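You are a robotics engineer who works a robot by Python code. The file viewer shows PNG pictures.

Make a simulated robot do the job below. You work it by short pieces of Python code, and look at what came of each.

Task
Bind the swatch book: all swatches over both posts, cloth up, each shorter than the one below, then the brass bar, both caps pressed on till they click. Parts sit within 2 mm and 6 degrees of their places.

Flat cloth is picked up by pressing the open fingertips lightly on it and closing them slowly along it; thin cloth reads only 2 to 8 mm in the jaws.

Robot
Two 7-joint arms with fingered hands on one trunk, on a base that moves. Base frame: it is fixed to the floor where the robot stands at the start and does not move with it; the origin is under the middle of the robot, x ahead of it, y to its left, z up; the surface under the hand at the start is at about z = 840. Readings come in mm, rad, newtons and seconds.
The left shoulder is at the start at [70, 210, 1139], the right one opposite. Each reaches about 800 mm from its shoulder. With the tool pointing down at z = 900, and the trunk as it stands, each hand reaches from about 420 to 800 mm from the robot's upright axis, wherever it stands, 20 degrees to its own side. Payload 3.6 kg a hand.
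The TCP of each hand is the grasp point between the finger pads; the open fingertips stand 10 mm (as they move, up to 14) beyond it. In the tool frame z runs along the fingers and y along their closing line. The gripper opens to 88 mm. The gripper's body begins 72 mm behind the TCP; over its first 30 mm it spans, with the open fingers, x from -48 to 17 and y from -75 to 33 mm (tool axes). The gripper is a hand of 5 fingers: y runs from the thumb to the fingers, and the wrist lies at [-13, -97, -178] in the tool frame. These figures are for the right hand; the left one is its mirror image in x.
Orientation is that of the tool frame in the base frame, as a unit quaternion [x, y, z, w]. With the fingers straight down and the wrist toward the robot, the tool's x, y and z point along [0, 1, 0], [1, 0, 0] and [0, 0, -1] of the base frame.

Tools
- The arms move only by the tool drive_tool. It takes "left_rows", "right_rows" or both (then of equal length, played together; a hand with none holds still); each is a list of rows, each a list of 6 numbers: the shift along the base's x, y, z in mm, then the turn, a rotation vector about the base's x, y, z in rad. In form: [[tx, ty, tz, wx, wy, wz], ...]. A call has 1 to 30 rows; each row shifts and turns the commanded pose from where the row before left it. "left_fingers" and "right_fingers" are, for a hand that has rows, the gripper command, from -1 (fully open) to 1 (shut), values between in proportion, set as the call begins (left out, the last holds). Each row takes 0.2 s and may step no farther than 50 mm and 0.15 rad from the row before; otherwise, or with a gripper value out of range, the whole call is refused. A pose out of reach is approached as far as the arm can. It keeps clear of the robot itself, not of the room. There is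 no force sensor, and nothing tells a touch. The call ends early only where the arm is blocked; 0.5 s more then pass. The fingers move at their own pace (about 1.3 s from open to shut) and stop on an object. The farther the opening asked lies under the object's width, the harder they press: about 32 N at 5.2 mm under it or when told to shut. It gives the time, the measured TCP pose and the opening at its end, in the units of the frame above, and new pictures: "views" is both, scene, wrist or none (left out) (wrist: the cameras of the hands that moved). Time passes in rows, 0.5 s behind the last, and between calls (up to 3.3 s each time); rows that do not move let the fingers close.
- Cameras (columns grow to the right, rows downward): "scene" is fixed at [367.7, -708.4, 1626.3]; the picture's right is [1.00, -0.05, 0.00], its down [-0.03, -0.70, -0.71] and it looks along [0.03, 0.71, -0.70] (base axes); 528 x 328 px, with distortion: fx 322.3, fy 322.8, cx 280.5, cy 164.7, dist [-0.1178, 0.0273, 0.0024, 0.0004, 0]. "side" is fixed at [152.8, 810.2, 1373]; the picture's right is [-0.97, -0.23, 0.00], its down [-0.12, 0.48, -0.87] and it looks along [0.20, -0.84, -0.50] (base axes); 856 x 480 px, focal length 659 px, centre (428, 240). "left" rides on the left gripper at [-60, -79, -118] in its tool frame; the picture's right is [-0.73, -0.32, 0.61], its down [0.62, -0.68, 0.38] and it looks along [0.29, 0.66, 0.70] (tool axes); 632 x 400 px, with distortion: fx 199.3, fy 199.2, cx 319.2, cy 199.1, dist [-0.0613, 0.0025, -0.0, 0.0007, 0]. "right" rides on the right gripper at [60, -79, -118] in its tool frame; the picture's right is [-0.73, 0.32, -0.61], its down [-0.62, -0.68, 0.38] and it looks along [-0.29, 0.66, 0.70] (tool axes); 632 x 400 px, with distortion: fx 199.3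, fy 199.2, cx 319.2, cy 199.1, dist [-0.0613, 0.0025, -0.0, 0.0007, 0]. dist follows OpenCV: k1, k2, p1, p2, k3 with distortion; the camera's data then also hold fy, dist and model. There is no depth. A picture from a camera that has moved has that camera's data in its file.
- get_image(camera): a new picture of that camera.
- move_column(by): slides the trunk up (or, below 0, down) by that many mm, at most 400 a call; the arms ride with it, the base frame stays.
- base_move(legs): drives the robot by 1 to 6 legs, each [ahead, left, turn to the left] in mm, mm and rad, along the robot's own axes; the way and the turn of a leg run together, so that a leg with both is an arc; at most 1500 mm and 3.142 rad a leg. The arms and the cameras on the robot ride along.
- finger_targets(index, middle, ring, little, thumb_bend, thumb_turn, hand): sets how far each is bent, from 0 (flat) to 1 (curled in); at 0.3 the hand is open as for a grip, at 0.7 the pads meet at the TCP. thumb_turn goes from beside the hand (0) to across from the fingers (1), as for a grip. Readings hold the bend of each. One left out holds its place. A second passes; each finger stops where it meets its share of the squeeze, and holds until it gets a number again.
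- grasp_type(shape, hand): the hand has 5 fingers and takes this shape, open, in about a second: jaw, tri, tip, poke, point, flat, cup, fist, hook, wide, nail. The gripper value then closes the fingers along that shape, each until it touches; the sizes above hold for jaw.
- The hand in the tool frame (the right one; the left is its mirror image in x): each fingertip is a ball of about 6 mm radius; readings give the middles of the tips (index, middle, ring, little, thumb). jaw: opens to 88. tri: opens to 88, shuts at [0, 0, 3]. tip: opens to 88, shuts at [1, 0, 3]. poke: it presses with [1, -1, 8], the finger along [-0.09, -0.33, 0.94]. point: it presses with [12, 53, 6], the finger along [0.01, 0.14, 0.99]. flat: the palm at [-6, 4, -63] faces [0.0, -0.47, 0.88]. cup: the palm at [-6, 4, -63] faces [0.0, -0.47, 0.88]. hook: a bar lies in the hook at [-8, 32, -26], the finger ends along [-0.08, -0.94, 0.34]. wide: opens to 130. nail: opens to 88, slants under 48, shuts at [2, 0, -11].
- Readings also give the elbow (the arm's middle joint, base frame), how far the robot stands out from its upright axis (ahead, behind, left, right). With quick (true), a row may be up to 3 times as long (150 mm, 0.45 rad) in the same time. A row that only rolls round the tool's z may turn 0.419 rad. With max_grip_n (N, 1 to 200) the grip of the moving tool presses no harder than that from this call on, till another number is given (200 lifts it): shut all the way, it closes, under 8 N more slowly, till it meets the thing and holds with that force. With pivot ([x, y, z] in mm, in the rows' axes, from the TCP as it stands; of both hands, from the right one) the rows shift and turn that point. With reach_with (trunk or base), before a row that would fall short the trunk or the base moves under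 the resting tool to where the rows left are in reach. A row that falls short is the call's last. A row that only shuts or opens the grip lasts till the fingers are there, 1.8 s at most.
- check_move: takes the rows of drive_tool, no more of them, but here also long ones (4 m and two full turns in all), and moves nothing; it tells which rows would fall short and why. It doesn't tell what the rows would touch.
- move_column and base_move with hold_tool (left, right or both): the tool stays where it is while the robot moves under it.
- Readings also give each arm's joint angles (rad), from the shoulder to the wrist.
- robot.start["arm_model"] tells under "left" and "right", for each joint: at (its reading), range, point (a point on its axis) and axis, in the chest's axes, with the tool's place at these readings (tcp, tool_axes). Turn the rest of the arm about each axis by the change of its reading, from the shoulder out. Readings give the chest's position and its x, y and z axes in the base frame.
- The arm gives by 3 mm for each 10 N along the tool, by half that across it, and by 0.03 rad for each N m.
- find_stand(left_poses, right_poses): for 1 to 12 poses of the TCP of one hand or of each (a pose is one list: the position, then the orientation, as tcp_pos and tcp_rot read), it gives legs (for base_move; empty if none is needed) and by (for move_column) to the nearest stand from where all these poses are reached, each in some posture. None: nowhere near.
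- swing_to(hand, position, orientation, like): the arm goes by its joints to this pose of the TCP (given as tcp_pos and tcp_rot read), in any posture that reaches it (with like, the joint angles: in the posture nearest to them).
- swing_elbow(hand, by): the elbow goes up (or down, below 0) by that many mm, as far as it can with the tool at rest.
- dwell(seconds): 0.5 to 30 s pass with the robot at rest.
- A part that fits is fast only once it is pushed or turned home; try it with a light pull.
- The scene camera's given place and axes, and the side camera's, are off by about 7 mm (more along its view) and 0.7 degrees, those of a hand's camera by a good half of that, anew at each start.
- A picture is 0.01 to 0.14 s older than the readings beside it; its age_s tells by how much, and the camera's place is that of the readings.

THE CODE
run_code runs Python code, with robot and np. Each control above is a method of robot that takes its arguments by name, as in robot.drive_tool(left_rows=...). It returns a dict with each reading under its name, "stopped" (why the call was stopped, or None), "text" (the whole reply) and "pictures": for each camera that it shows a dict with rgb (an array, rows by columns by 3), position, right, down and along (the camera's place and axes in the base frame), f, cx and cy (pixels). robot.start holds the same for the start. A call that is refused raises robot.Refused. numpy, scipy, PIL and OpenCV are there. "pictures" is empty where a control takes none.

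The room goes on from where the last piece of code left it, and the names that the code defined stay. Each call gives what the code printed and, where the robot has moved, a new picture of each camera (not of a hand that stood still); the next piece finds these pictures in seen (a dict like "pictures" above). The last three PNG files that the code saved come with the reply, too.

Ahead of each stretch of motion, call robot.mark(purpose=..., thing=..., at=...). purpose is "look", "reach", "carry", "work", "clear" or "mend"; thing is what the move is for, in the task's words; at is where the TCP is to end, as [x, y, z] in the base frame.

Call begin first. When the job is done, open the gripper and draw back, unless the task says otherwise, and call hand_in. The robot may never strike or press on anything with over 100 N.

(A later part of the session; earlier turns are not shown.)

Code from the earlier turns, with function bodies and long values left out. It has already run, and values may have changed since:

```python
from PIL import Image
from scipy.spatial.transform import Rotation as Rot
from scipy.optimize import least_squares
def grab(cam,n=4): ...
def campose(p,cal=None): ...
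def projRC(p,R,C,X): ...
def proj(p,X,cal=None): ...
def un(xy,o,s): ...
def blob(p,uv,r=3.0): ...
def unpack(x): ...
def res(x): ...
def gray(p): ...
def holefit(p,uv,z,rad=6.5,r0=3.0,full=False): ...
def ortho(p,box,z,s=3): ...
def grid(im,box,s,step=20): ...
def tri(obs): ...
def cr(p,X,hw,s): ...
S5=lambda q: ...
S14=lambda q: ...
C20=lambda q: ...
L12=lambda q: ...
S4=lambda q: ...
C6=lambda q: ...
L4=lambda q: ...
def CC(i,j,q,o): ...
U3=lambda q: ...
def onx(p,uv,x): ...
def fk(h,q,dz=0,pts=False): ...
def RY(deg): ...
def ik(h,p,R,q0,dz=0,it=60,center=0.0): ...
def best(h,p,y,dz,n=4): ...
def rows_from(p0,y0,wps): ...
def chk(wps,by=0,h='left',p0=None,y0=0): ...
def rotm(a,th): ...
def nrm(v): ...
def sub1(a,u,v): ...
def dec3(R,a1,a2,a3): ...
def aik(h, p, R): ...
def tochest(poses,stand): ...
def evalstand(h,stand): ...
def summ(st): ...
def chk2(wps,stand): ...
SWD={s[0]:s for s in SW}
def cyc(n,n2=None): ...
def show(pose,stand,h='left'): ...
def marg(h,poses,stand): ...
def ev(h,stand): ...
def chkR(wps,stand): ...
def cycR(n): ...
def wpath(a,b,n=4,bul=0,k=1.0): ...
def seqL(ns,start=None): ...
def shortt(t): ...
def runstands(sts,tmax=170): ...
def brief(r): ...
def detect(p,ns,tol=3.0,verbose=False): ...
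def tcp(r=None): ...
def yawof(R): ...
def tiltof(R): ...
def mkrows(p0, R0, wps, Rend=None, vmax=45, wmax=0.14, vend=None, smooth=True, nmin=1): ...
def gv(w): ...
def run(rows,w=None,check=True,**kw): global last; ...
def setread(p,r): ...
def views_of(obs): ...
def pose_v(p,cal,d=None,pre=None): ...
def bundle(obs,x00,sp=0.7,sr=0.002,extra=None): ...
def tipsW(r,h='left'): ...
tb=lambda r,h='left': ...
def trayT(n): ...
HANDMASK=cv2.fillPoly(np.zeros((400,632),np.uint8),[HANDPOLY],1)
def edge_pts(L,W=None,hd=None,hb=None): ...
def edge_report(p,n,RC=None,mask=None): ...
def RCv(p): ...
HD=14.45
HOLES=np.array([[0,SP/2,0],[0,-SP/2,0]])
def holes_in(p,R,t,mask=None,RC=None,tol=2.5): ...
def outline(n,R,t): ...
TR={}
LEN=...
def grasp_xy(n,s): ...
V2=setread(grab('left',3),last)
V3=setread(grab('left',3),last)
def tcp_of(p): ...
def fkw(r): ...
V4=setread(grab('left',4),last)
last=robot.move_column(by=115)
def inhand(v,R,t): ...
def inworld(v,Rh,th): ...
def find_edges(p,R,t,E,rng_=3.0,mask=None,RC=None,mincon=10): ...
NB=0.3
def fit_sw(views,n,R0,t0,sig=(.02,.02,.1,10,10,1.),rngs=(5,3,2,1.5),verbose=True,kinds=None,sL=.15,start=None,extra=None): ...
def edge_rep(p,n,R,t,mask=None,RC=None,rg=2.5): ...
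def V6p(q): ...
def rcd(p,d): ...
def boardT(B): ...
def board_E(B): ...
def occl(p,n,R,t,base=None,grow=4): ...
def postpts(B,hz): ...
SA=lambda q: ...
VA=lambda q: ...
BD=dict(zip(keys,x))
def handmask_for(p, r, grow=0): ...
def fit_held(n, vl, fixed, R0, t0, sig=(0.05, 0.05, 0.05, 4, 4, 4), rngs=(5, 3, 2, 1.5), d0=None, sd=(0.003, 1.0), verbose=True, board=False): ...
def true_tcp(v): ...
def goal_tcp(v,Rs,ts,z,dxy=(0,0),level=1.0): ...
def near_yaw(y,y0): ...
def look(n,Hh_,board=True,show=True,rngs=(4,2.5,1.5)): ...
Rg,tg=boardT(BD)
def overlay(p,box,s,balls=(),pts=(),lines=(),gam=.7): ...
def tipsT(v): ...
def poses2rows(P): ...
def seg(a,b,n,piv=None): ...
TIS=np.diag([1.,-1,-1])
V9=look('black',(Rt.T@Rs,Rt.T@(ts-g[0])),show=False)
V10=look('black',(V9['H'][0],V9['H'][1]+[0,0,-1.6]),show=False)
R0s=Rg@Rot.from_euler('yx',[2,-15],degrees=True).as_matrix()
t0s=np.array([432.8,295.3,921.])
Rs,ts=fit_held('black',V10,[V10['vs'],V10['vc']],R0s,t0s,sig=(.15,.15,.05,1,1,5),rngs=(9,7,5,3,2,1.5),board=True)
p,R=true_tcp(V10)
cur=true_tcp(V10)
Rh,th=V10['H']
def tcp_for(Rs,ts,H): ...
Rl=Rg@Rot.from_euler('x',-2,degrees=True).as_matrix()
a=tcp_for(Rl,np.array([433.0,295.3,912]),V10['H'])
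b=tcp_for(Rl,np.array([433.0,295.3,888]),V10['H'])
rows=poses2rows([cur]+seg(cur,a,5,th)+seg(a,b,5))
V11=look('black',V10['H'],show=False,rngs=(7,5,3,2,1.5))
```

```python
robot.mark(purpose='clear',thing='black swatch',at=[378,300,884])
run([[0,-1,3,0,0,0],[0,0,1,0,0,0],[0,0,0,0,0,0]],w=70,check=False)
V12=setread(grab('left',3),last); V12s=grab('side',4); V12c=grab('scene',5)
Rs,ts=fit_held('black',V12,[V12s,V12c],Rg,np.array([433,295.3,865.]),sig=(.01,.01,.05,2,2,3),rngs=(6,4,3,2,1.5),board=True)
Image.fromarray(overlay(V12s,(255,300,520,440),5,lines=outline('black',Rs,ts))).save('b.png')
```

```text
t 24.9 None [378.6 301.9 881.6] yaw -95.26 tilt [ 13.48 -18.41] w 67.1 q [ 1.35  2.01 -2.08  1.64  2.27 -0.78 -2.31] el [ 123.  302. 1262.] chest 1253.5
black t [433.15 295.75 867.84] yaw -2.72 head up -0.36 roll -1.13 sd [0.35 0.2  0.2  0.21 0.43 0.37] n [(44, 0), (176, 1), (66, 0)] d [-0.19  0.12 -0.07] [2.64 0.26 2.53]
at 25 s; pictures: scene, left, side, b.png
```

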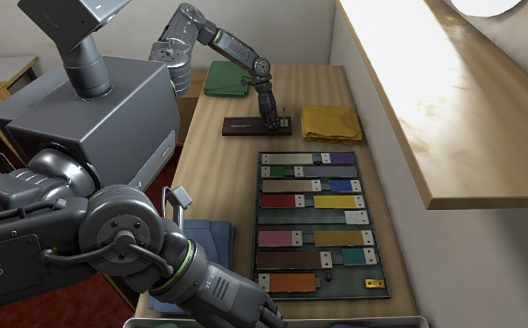

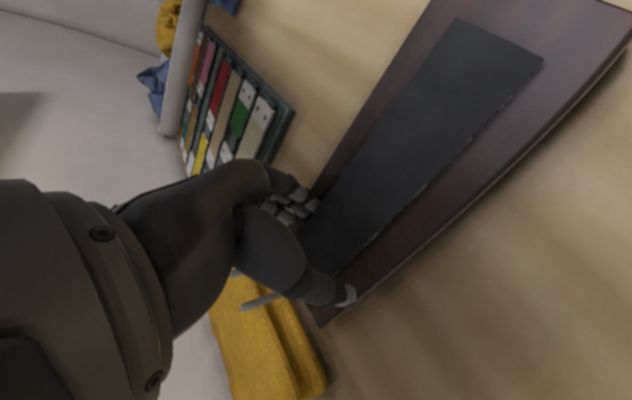

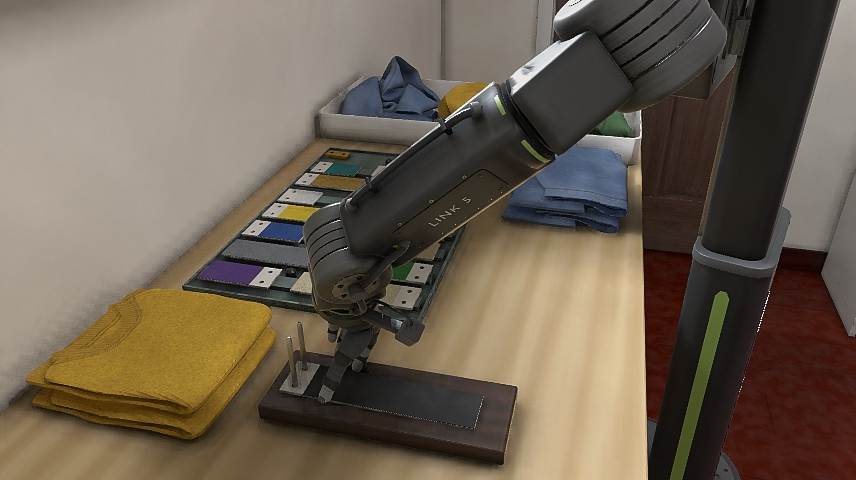

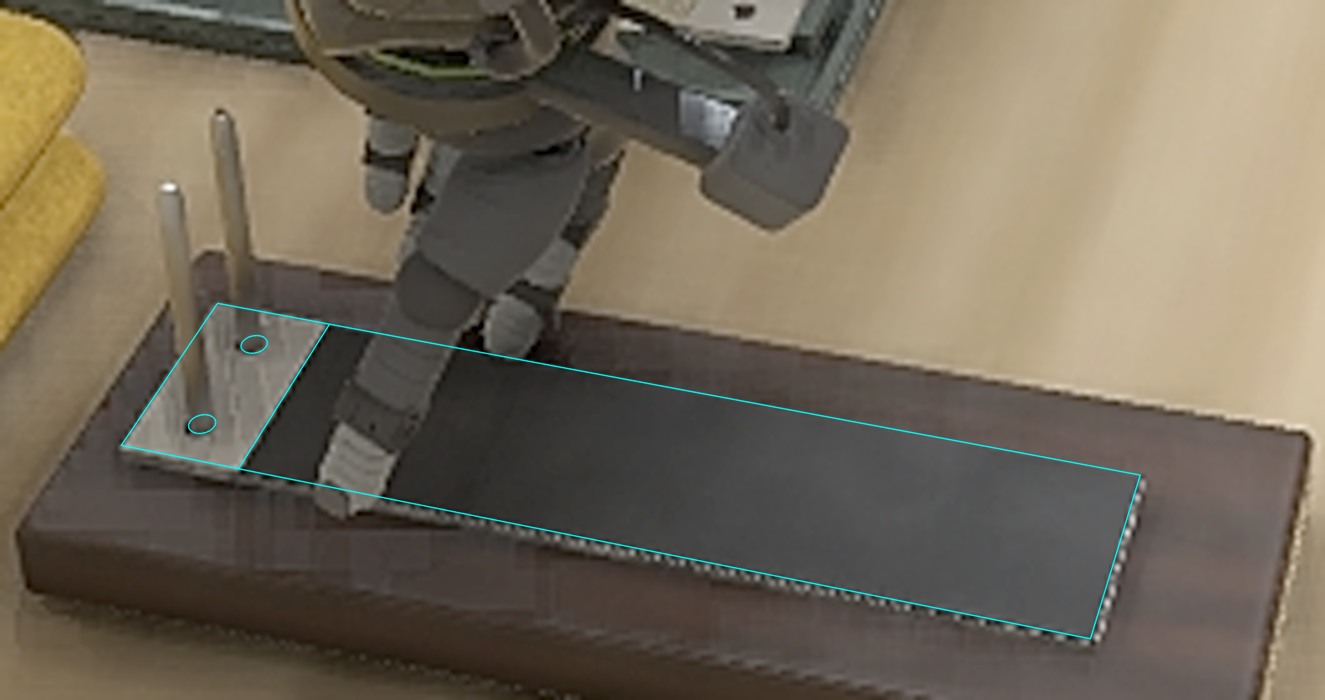

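```python
def grip_R(Rs,rev,pitch=6.,roll=-1.):
    return Rs@Rot.from_euler('z',180 if rev else 0,degrees=True).as_matrix()@Rot.from_euler('y',pitch,degrees=True).as_matrix()@Rot.from_euler('x',roll,degrees=True).as_matrix()@TIS
Z0=2.0
def grip_pose(n,s,Tn=None):
    Rs,ts=Tn or TR[n]; return ts+Rs@[-s,0,Z0],grip_R(Rs,SWD[n][4])
def localize(v,ns,loose=(),rngs=(4,2.5,1.5),verbose=True,mask=None):
    mask=HANDMASK if mask is None else mask
    x=np.zeros(6+3*len(ns)); sg=np.r_[[.003]*3,[1.5]*3,np.concatenate([[3,3,.03] if n in loose else [.15,.15,.002] for n in ns])]
    tl=tcp_of(v)[0]; Rl,Cl=campose(v)
    def rc(x): Rd=Rot.from_rotvec(x[:3]).as_matrix(); return Rd@Rl,Rd@(Cl-tl)+tl+x[3:6]
    def ps(j,x): R,t=TR[ns[j]]; a=x[6+3*j:9+3*j]; return Rot.from_rotvec([0,0,a[2]]).as_matrix()@R,t+[a[0],a[1],0]
    for rg in rngs:
        D=[]
        for j,n in enumerate(ns):
            R,t=ps(j,x); E=edge_pts(LEN[n]); uv,nn,con,near=find_edges(v,R,t,E,rg,mask,rc(x),16); ok=np.isfinite(uv[:,0])
            if n=='white': ok&=E[:,4]!=3
            nr=near&(E[:,4]!=3); cl=np.isin(E[:,4],(0,1,4)); ok&=~(nr&cl)
            s=np.where(nr,1.5,.6)*np.clip(20/np.maximum(con,1),1,3); E=E.copy(); E[:,:2]+=E[:,2:4]*np.where(nr,NB,0)[:,None]
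            D.append((E[ok],uv[ok],nn[ok],s[ok],holes_in(v,R,t,mask,rc(x),rg)))
        c=max(1,rg/1.5)
        def f(x):
            r=[]; RC=rc(x)
            for j,(E,uv,nn,s,hs) in enumerate(D):
                R,t=ps(j,x); r.append(((projRC(v,*RC,np.c_[E[:,:2],np.zeros(len(E))]@R.T+t)-uv)*nn).sum(1)/s)
                for i,u in hs: r.append((projRC(v,*RC,R@HOLES[i]+t)-u)/.15)
            r=np.concatenate(r); return np.r_[x/sg,np.sign(r)*c*np.sqrt(np.log1p((r/c)**2))]
        so=least_squares(f,x,x_scale=sg); x=so.x
    v['d']=x[:6].copy(); sd_=np.sqrt(np.diag(np.linalg.inv(so.jac.T@so.jac)))
    out={n:ps(j,x) for j,n in enumerate(ns)}
    if verbose: print('d',np.degrees(x[:3]),x[3:6],'sd',sd_[3:6],'true tcp',true_tcp(v)[0],{n:(len(D[j][0]),len(D[j][4]),np.r_[x[6+3*j:8+3*j],np.degrees(x[8+3*j])].round(1).tolist()) for j,n in enumerate(ns)})
    return out
for v in (V2,V3,V4): localize(v,['red','pink','yellow','white'])
n='grey'; gp,gR=grip_pose(n,8); print(gp,yawof(gR),np.degrees(tiltof(gR)))
p,R=true_tcp(V12); y=yawof(gR)
rows=mkrows(p,R,[(378,292,918,-94),(420,170,935,-92),(gp[0],gp[1]+4,895,y),(gp[0],gp[1],gp[2]+14,y)],Rend=gR); print(len(rows))
print(robot.check_move(left_rows=rows)['text'])
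# reach at the board for both directions, header grips
def board_goal(n,s,z):
    Rg,tg=boardT(BD); return grip_pose(n,s,(Rg,np.array([tg[0],tg[1],z])))
def long_rows(P): return poses2rows(P)
def thin(rows,k):
    out=[]
    for i in range(0,len(rows),k):
        c=np.array(rows[i:i+k]); R=Rot.identity()
        for r in c: R=Rot.from_rotvec(r[3:])*R
        out.append([float(x) for x in np.r_[c[:,:3].sum(0),R.as_rotvec()]])
    return out
def carry_rows(a,b,yb,lift=25,zm=None,**k):
    ya=yawof(a[1]); ya=near_yaw(ya,-90); yb=near_yaw(yawof(b[1]),yb)
    s=(a[0][0],a[0][1],a[0][2]+lift,ya); e=(b[0][0],b[0][1],b[0][2],yb)
    w=[np.array(q) for q in wpath(s,e,6,bul=1e-6)]
    for i,q in enumerate(w): q[2]=s[2]+(e[2]-s[2])*min(1,(i+1)/3.)+(8 if 2<=i<=4 else 0)
    return mkrows(a[0],a[1],[s]+w,Rend=b[1],**k)
for nn_,s in (('grey',8),('brown',20)):
    a=grip_pose(nn_,s); b=board_goal(nn_,s,943)
    r0=mkrows(p,R,[(378,292,918,-94),(420,170,935,-92),(a[0][0],a[0][1],895,y),(*a[0],y)],Rend=a[1])
    r1=carry_rows(a,b,90 if SWD[nn_][4] else -90); print(nn_,len(r0),len(r1),b[0])
    print(robot.check_move(left_rows=thin(r0,3)+thin(r1,2)+[[0,0,-60,0,0,0]])['text'].split('\n')[0])
```

```text
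d [0.16 0.03 0.05] [-0.87  0.03  0.53] sd [0.12 0.12 0.07] true tcp [ 471.13 -155.9   876.23] {'red': (144, 2, [-0.1, 0.1, -0.1]), 'pink': (107, 2, [0.1, -0.1, 0.0]), 'yellow': (68, 1, [0.0, 0.1, -0.1]), 'white': (45, 2, [-0.0, -0.1, 0.0])}
d [0.24 0.04 0.08] [-1.11 -0.02  1.55] sd [0.12 0.11 0.07] true tcp [ 473.04 -152.84  861.95] {'red': (135, 2, [-0.0, 0.1, -0.1]), 'pink': (109, 2, [0.0, -0.1, 0.0]), 'yellow': (69, 1, [0.0, 0.1, -0.1]), 'white': (26, 1, [-0.0, -0.1, 0.0])}
d [ 0.15 -0.01  0.09] [-1.32 -0.26  0.56] sd [0.12 0.11 0.07] true tcp [ 472.98 -154.09  861.2 ] {'red': (135, 2, [-0.0, 0.1, -0.1]), 'pink': (108, 2, [0.0, -0.1, 0.0]), 'yellow': (67, 1, [0.0, 0.1, -0.0]), 'white': (27, 1, [-0.0, -0.1, -0.0])}
[477.46  38.63 860.72] -91.60759089397045 [-0.83  6.03  0.  ]
10
every row is in reach
left fingertips at the last pose, as now bent (base frame): [[472.0, 1.0, 869.0], [485.0, -3.0, 868.0], [499.0, -4.0, 870.0], [513.0, -3.0, 882.0], [478.0, 79.0, 868.0]]
grey 10 25 [425.57 295.65 945.  ]
every row is in reach
brown 17 16 [413.58 295.91 945.  ]
every row is in reach
at 25 s; pictures: scene, side
```

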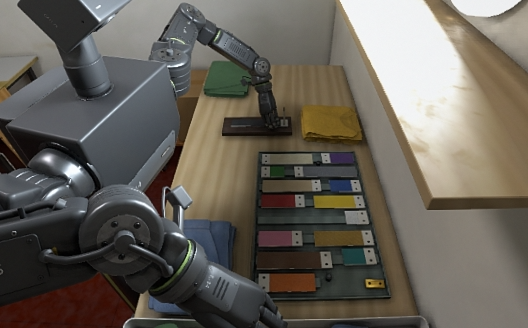

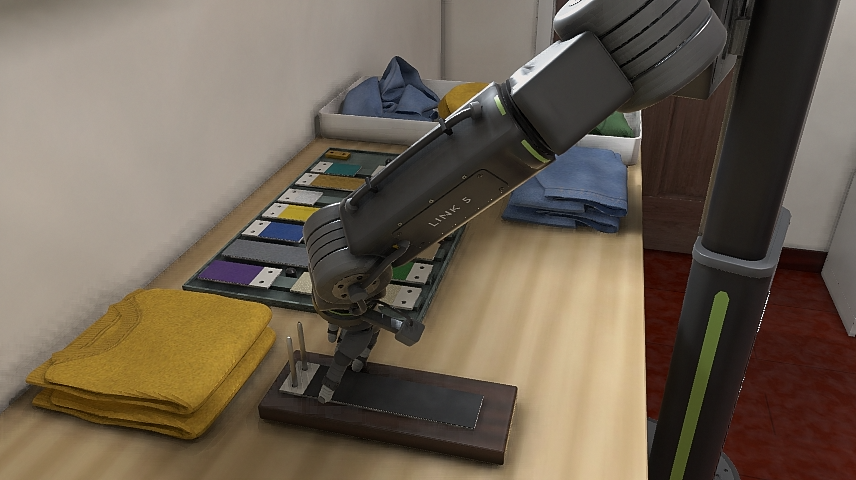

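```python
robot.mark(purpose='reach',thing='grey swatch (second longest)',at=[float(v) for v in gp])
run(rows)
VA1=setread(grab('left',3),last); SIDE1=grab('side',5); SCENE1=grab('scene',6)
o=localize(VA1,['grey','cream','green','tan','purple'],loose=())
print(gp-true_tcp(VA1)[0],np.degrees(Rot.from_matrix(gR@true_tcp(VA1)[1].T).as_rotvec()))
Image.fromarray(overlay(VA1,(200,100,560,400),4,[(X,5) for X in tipsT(VA1)],lines=sum([outline(k,*o[k]) for k in o],[]))).save('a.png')
Image.fromarray(overlay(SIDE1,(265,345,345,410),16)).save('b.png')
Image.fromarray(overlay(SCENE1,(215,95,305,140),15)).save('c.png')
```

```text
t 27.6 None [478.5  38.4 871.9] yaw -91.15 tilt [-0.74  5.85] w 71.5 q [ 1.08  1.39 -1.68  1.64  2.26 -0.84 -1.47] el [ 295.  257. 1211.] chest 1255.3
d [ 0.3   0.38 -0.02] [ 0.08 -1.36  2.5 ] sd [0.1  0.11 0.09] true tcp [477.17  38.15 871.56] {'grey': (70, 2, [-0.0, 0.1, 0.0]), 'cream': (166, 2, [0.1, 0.1, -0.1]), 'green': (79, 2, [0.1, -0.1, 0.0]), 'tan': (62, 0, [0.0, -0.0, 0.1]), 'purple': (56, 1, [-0.1, -0.0, 0.0])}
[  0.28   0.48 -10.83] [-0.57 -0.06 -0.26]
at 28 s; pictures: scene, left, side, a.png, b.png, c.png
```

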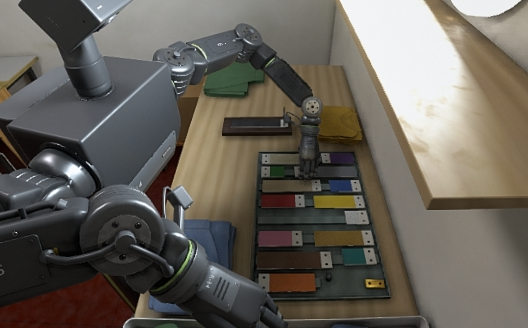

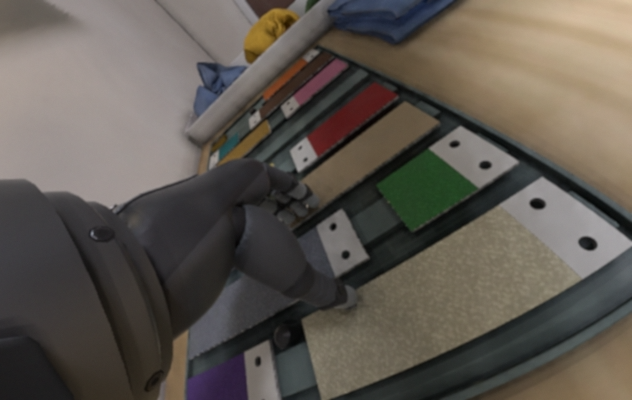

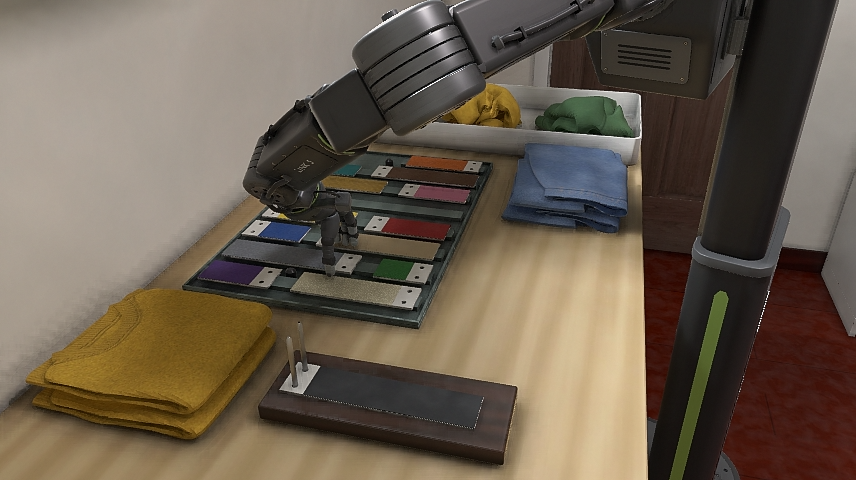

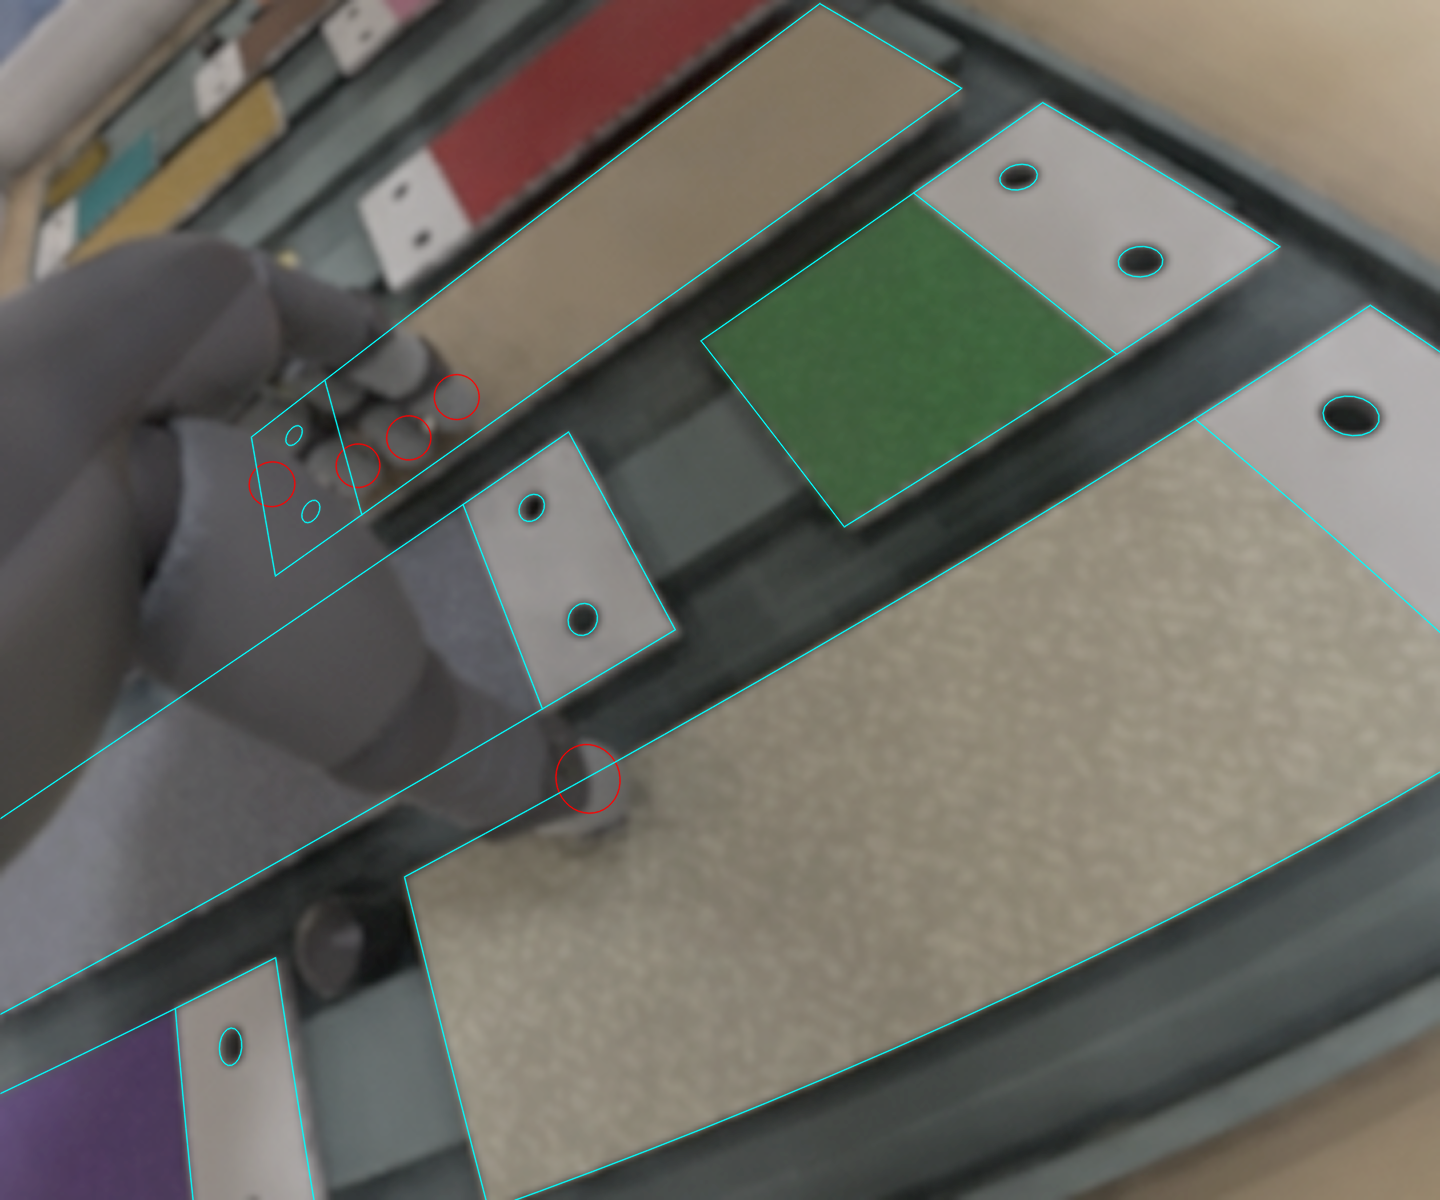

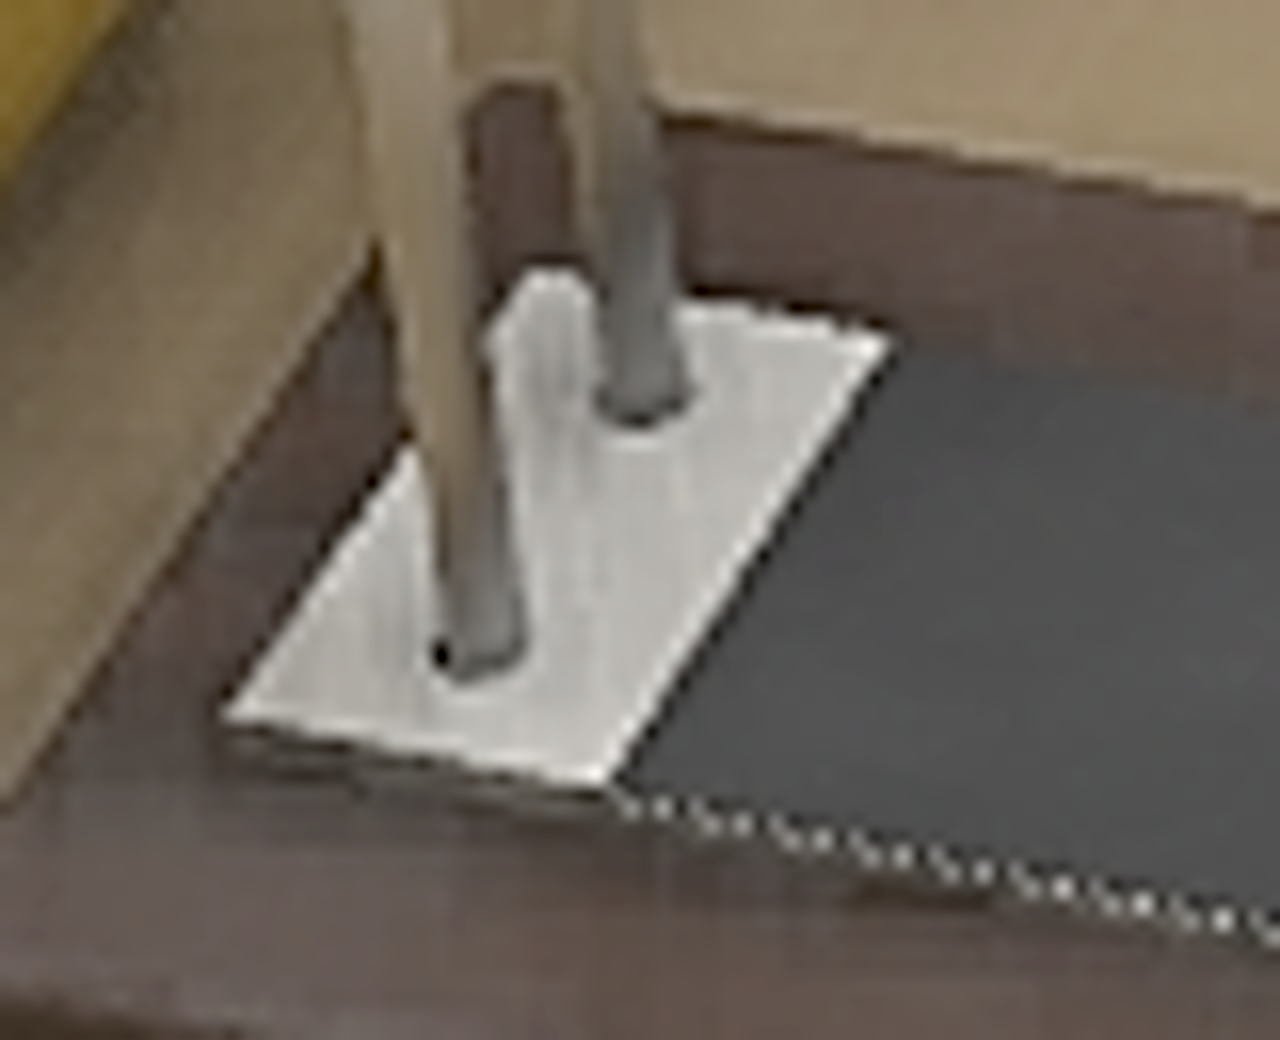

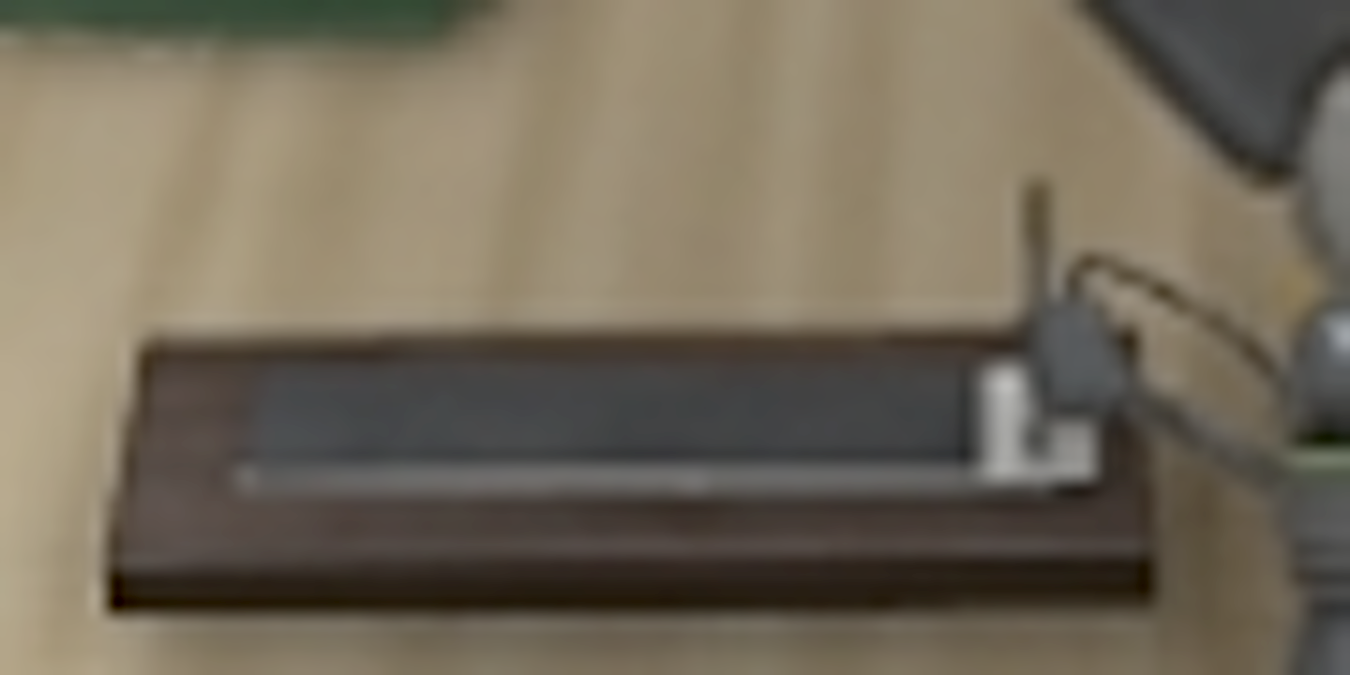

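```python
TH=3.0
fit_sw([(SIDE1,None,None),(SCENE1,None,None)],'black',Rg,np.array([433,295.3,865.]),(.001,.001,.05,2,2,3),(3,2,1.5))
def descend_rows(cur,goal,fr=(0,0.05,.3,.65,1.)):
    w=Rot.from_matrix(goal[1]@cur[1].T).as_rotvec(); d=goal[0]-cur[0]; P=[cur]
    for i,f in enumerate(fr):
        l=min(1,(i+1)/2.); P.append((cur[0]+[d[0]*l,d[1]*l,d[2]*f],Rot.from_rotvec(w*l).as_matrix()@cur[1]))
    return poses2rows(P)
run(descend_rows(true_tcp(VA1),(gp,gR)),w=51)
def look_tray(n,others,loose):
    v=setread(grab('left',3),last); o=localize(v,[n]+others,loose=loose); v['o']=o
    Rs,ts=o[n]; p,R=true_tcp(v); v['H']=(R.T@Rs,R.T@(ts-p)); v['sw']=(Rs,ts)
    print('tcp in swatch frame',(p-ts)@Rs,'tips',((tipsT(v)-ts)@Rs).round(1).tolist())
    Image.fromarray(overlay(v,(230,150,430,340),6,[(X,5) for X in tipsT(v)],lines=sum([outline(k,*o[k]) for k in o],[]))).save('a.png')
    return v
VA2=look_tray('grey',['cream','green','tan','purple'],('grey','cream','tan'))
```

```text
black t [433.25 296.35 867.  ] yaw -2.28 head up -0.02 roll 0.01 sd [0.06 0.05 0.13 0.17 0.35 0.27] n [(197, 0), (199, 0)] med 0.15
t 29.0 None [478.   40.1 859.5] yaw -91.61 tilt [-1.18  5.75] w 51.3 q [ 1.05  1.37 -1.68  1.61  2.29 -0.83 -1.52] el [ 301.  253. 1204.] chest 1255.3
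d [0.12 0.19 0.05] [-0.18 -1.87  1.03] sd [0.17 0.13 0.12] true tcp [476.58  38.8  861.71] {'grey': (45, 2, [-0.1, 0.2, -0.4]), 'cream': (151, 2, [0.0, 0.5, 0.3]), 'green': (79, 2, [-0.0, 0.0, 0.0]), 'tan': (61, 0, [-0.1, -0.2, 0.1]), 'purple': (48, 1, [0.0, -0.0, 0.0])}
tcp in swatch frame [-7.19  0.01  2.99] tips [[-2.3, 32.6, 0.5], [-15.6, 33.0, -0.8], [-30.3, 32.3, 1.2], [-44.3, 32.3, 9.8], [-6.6, -31.9, -0.7]]
at 29 s; pictures: scene, left, side, a.png
```

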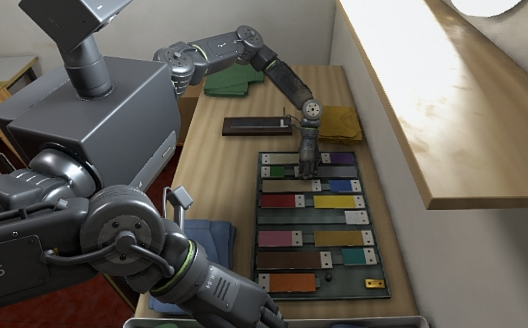

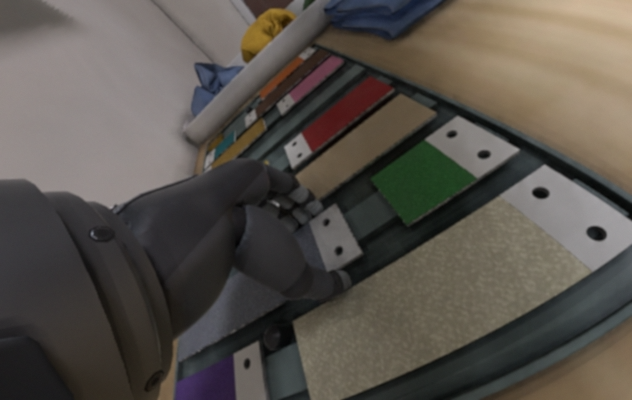

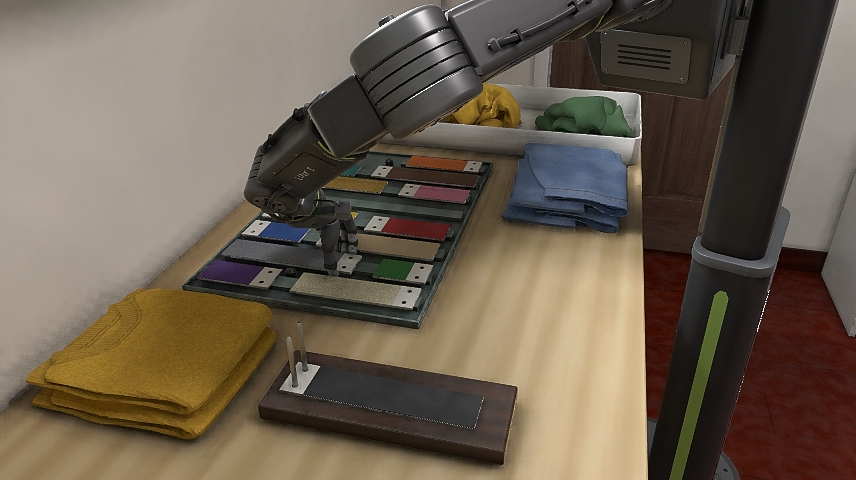

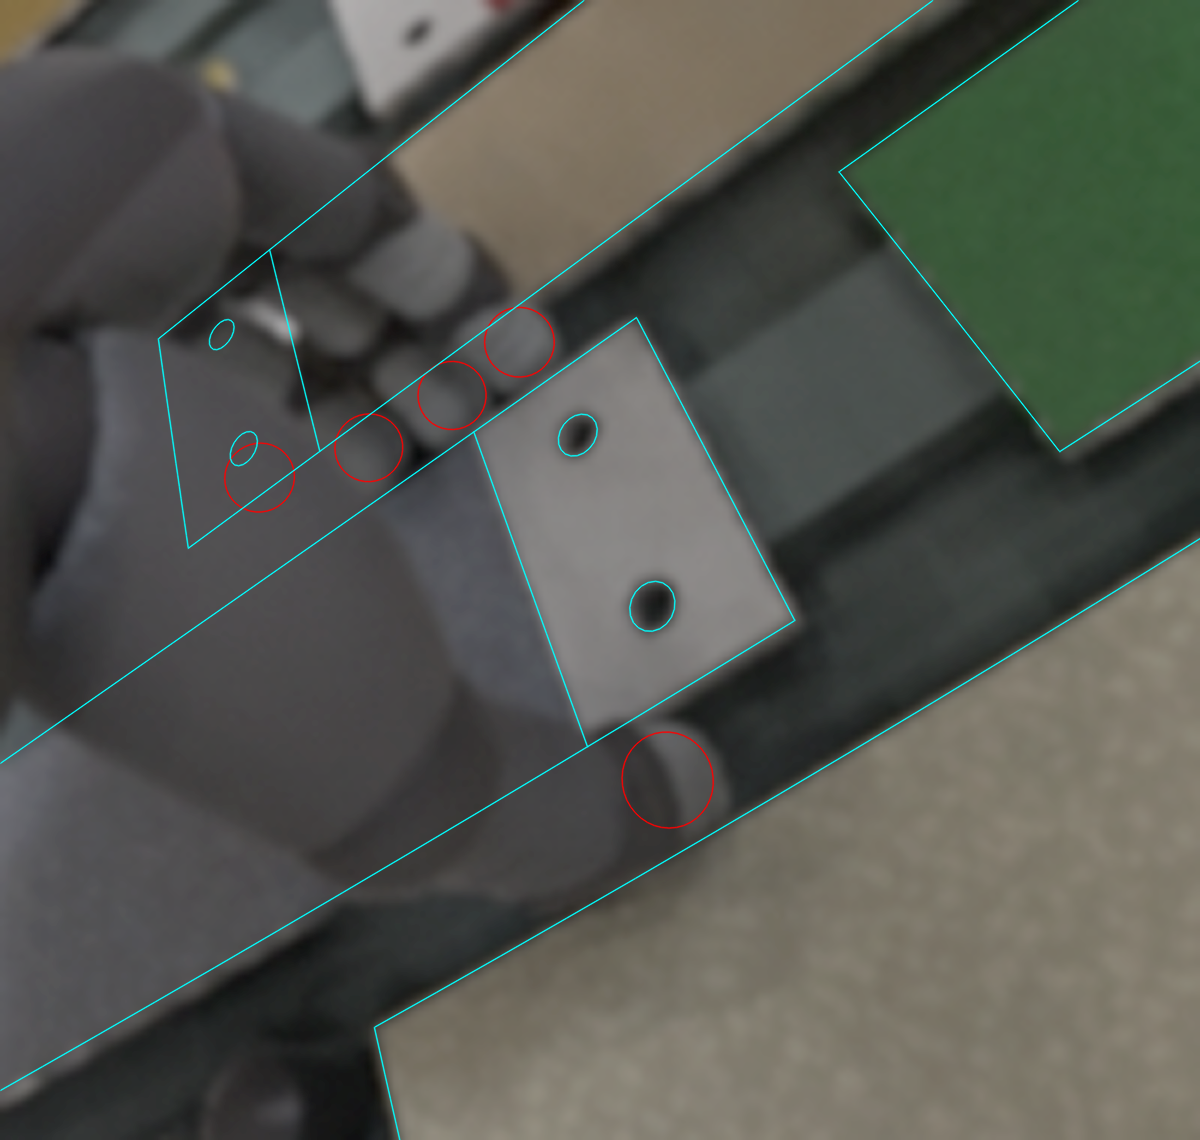

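```python
run([[0.3,0,-1.4,0,0,0]],check=False)
VA3=look_tray('grey',['cream','green','tan','purple'],('grey','cream','tan'))
z=((true_tcp(VA3)[0]-VA3['sw'][1])@VA3['sw'][0])[2]
if 0.9<z<2.4:
    run([[0,0,0,0,0,0]],w=38,max_grip_n=16,check=False)
    VA4=look_tray('grey',['cream','green','tan','purple'],('grey','cream','tan'))
    fit_held('grey',VA4,[],*VA4['sw'],d0=VA4['d'].copy(),sd=(1e-4,.01))
```

```text
t 29.6 None [476.6  38.1 859.4] yaw -91.61 tilt [-1.18  5.75] w 51.6 q [ 1.05  1.37 -1.68  1.61  2.29 -0.83 -1.52] el [ 299.  252. 1206.] chest 1255.3
d [0.21 0.14 0.  ] [-0.88 -1.35  0.92] sd [0.17 0.13 0.12] true tcp [476.51  38.61 860.35] {'grey': (44, 2, [-0.1, 0.3, -0.3]), 'cream': (151, 2, [-0.0, 0.5, 0.4]), 'green': (79, 2, [-0.1, 0.0, 0.0]), 'tan': (62, 0, [-0.9, -4.0, -0.2]), 'purple': (46, 1, [0.1, 0.0, 0.0])}
tcp in swatch frame [-7.17  0.29  1.63] tips [[-2.3, 32.9, -0.9], [-15.6, 33.2, -2.1], [-30.3, 32.6, -0.2], [-44.2, 32.6, 8.4], [-6.6, -31.6, -2.0]]
t 31.0 None [476.6  38.1 858.9] yaw -91.84 tilt [-1.17  5.87] w 40.9 q [ 1.05  1.37 -1.68  1.61  2.29 -0.83 -1.52] el [ 299.  252. 1206.] chest 1255.3
d [ 0.19  0.16 -0.01] [-0.85 -1.28  0.88] sd [0.17 0.13 0.12] true tcp [476.53  38.59 860.2 ] {'grey': (45, 2, [-0.3, 0.7, 1.2]), 'cream': (151, 2, [0.0, 0.6, 0.3]), 'green': (79, 2, [-0.1, 0.0, 0.0]), 'tan': (61, 0, [-0.2, -0.6, -0.0]), 'purple': (58, 1, [0.1, -0.0, 0.0])}
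tcp in swatch frame [-7.39  0.86  1.48] tips [[-1.4, 27.8, -0.4], [-16.1, 28.2, -1.4], [-29.1, 29.5, 0.3], [-43.4, 25.6, 8.5], [-6.8, -26.8, -1.5]]
grey t [468.99  40.85 859.65] yaw 179.08 head up 1.86 roll 1.81 sd [0.95 0.9  0.45 0.36 0.59 0.93] n [(91, 2)] d [ 0.19  0.16 -0.01] [-0.85 -1.28  0.88]
at 31 s; pictures: scene, left, side, a.png
```

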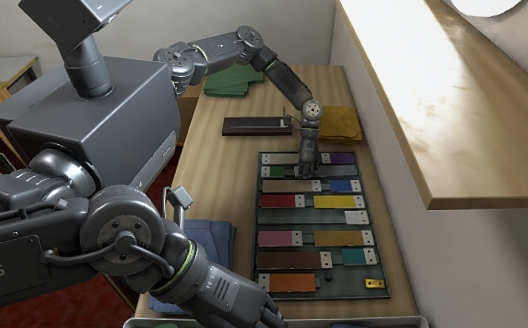

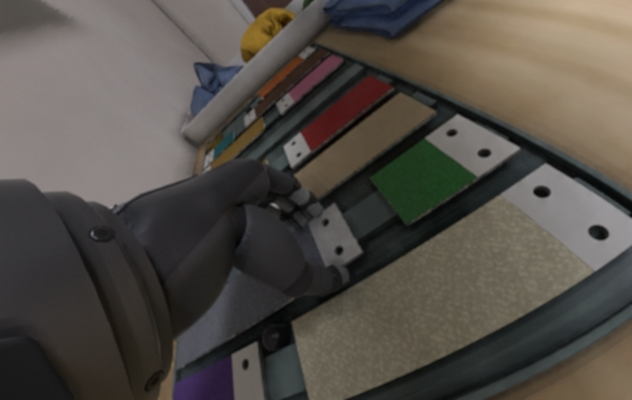

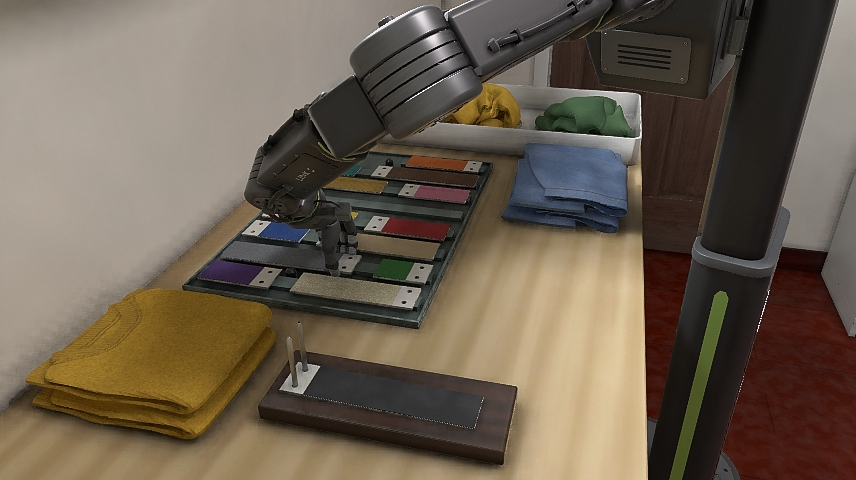

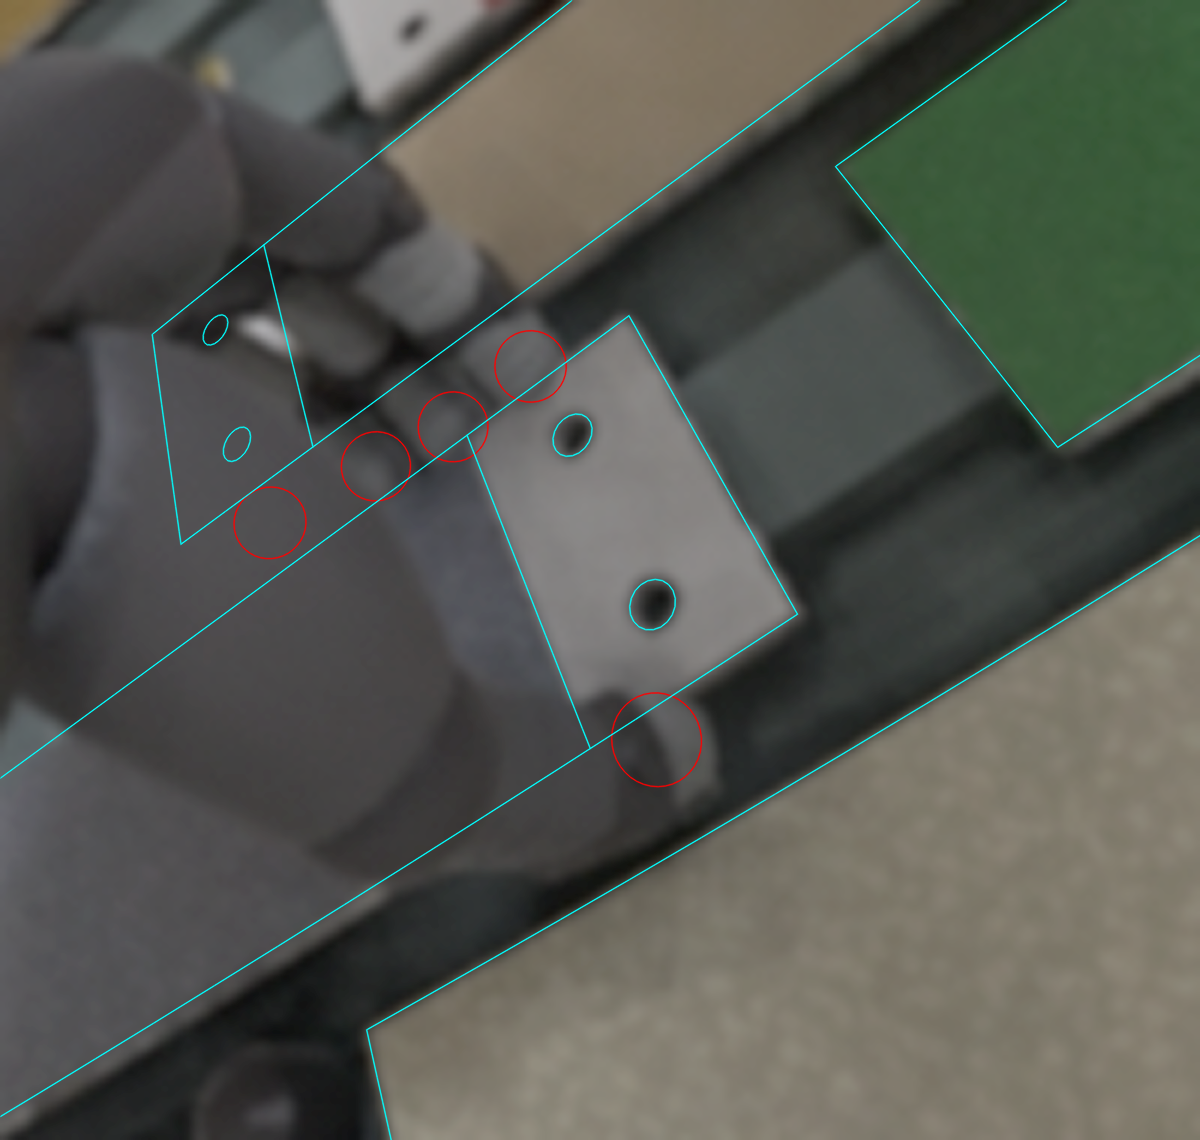

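```python
robot.mark(purpose='carry',thing='grey swatch onto both posts',at=[425,296,880])
run([[0,0,4,0,0,0],[0,0,10,0,0,0],[0,0,12,0,0,0],[0,0,8,0,0,0]],check=False)
def look_air(n,H,others,box=(200,150,440,380)):
    v=setread(grab('left',3),last); vs=grab('side',3); vc=grab('scene',4)
    Rs,ts=inworld(v,*H); localize(v,others,loose=(),mask=occl(v,n,Rs,ts,HANDMASK,15))
    p,R=true_tcp(v); Rs,ts=fit_held(n,v,[vs,vc],R@H[0],R@H[1]+p,sig=(.1,.05,.05,2,2,2) if False else (.08,.08,.05,2,2,2),rngs=(7,5,3,2,1.5),d0=v['d'].copy(),sd=(.001,.3))
    v['sw']=(Rs,ts); v['vs']=vs; p,R=true_tcp(v); v['H']=(R.T@Rs,R.T@(ts-p))
    print('tcp in swatch frame',(p-ts)@Rs,'tips',((tipsT(v)-ts)@Rs).round(1).tolist())
    Image.fromarray(overlay(v,box,5,[(X,5) for X in tipsT(v)],lines=outline(n,Rs,ts))).save('a.png')
    u=proj(vs,ts+Rs@[HD-LEN[n]/2,0,0]).astype(int)
    Image.fromarray(overlay(vs,(u[0]-100,u[1]-45,u[0]+100,u[1]+45),7,lines=outline(n,Rs,ts))).save('b.png')
    return v
VA5=look_air('grey',VA4['H'],['cream','green','purple','red'])
```

```text
t 32.4 None [477.6  37.7 894.6] yaw -91.84 tilt [-1.17  5.87] w 40.4 q [ 1.1   1.43 -1.65  1.69  2.23 -0.88 -1.43] el [ 290.  258. 1219.] chest 1255.3
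d [0.11 0.18 0.  ] [-0.5  -1.29  1.72] sd [0.15 0.13 0.1 ] true tcp [476.27  37.21 894.31] {'cream': (171, 2, [0.1, 0.3, 0.4]), 'green': (79, 2, [0.0, -0.1, -0.0]), 'purple': (51, 1, [-0.0, -0.1, 0.0]), 'red': (90, 1, [-0.0, -0.0, 0.0])}
grey t [467.42  38.79 899.6 ] yaw 179.42 head up 5.75 roll 11.72 sd [0.72 0.18 0.18 0.3  0.48 0.54] n [(83, 1), (117, 1), (65, 0)] d [ 0.11  0.16 -0.02] [-0.58 -1.5   1.86]
tcp in swatch frame [-9.26  0.8  -4.5 ] tips [[-3.5, 26.7, -12.4], [-18.9, 28.1, -12.2], [-31.7, 27.7, -10.6], [-44.7, 26.2, 1.1], [-9.7, -27.7, -2.8]]
at 32 s; pictures: scene, left, side, a.png, b.png
```

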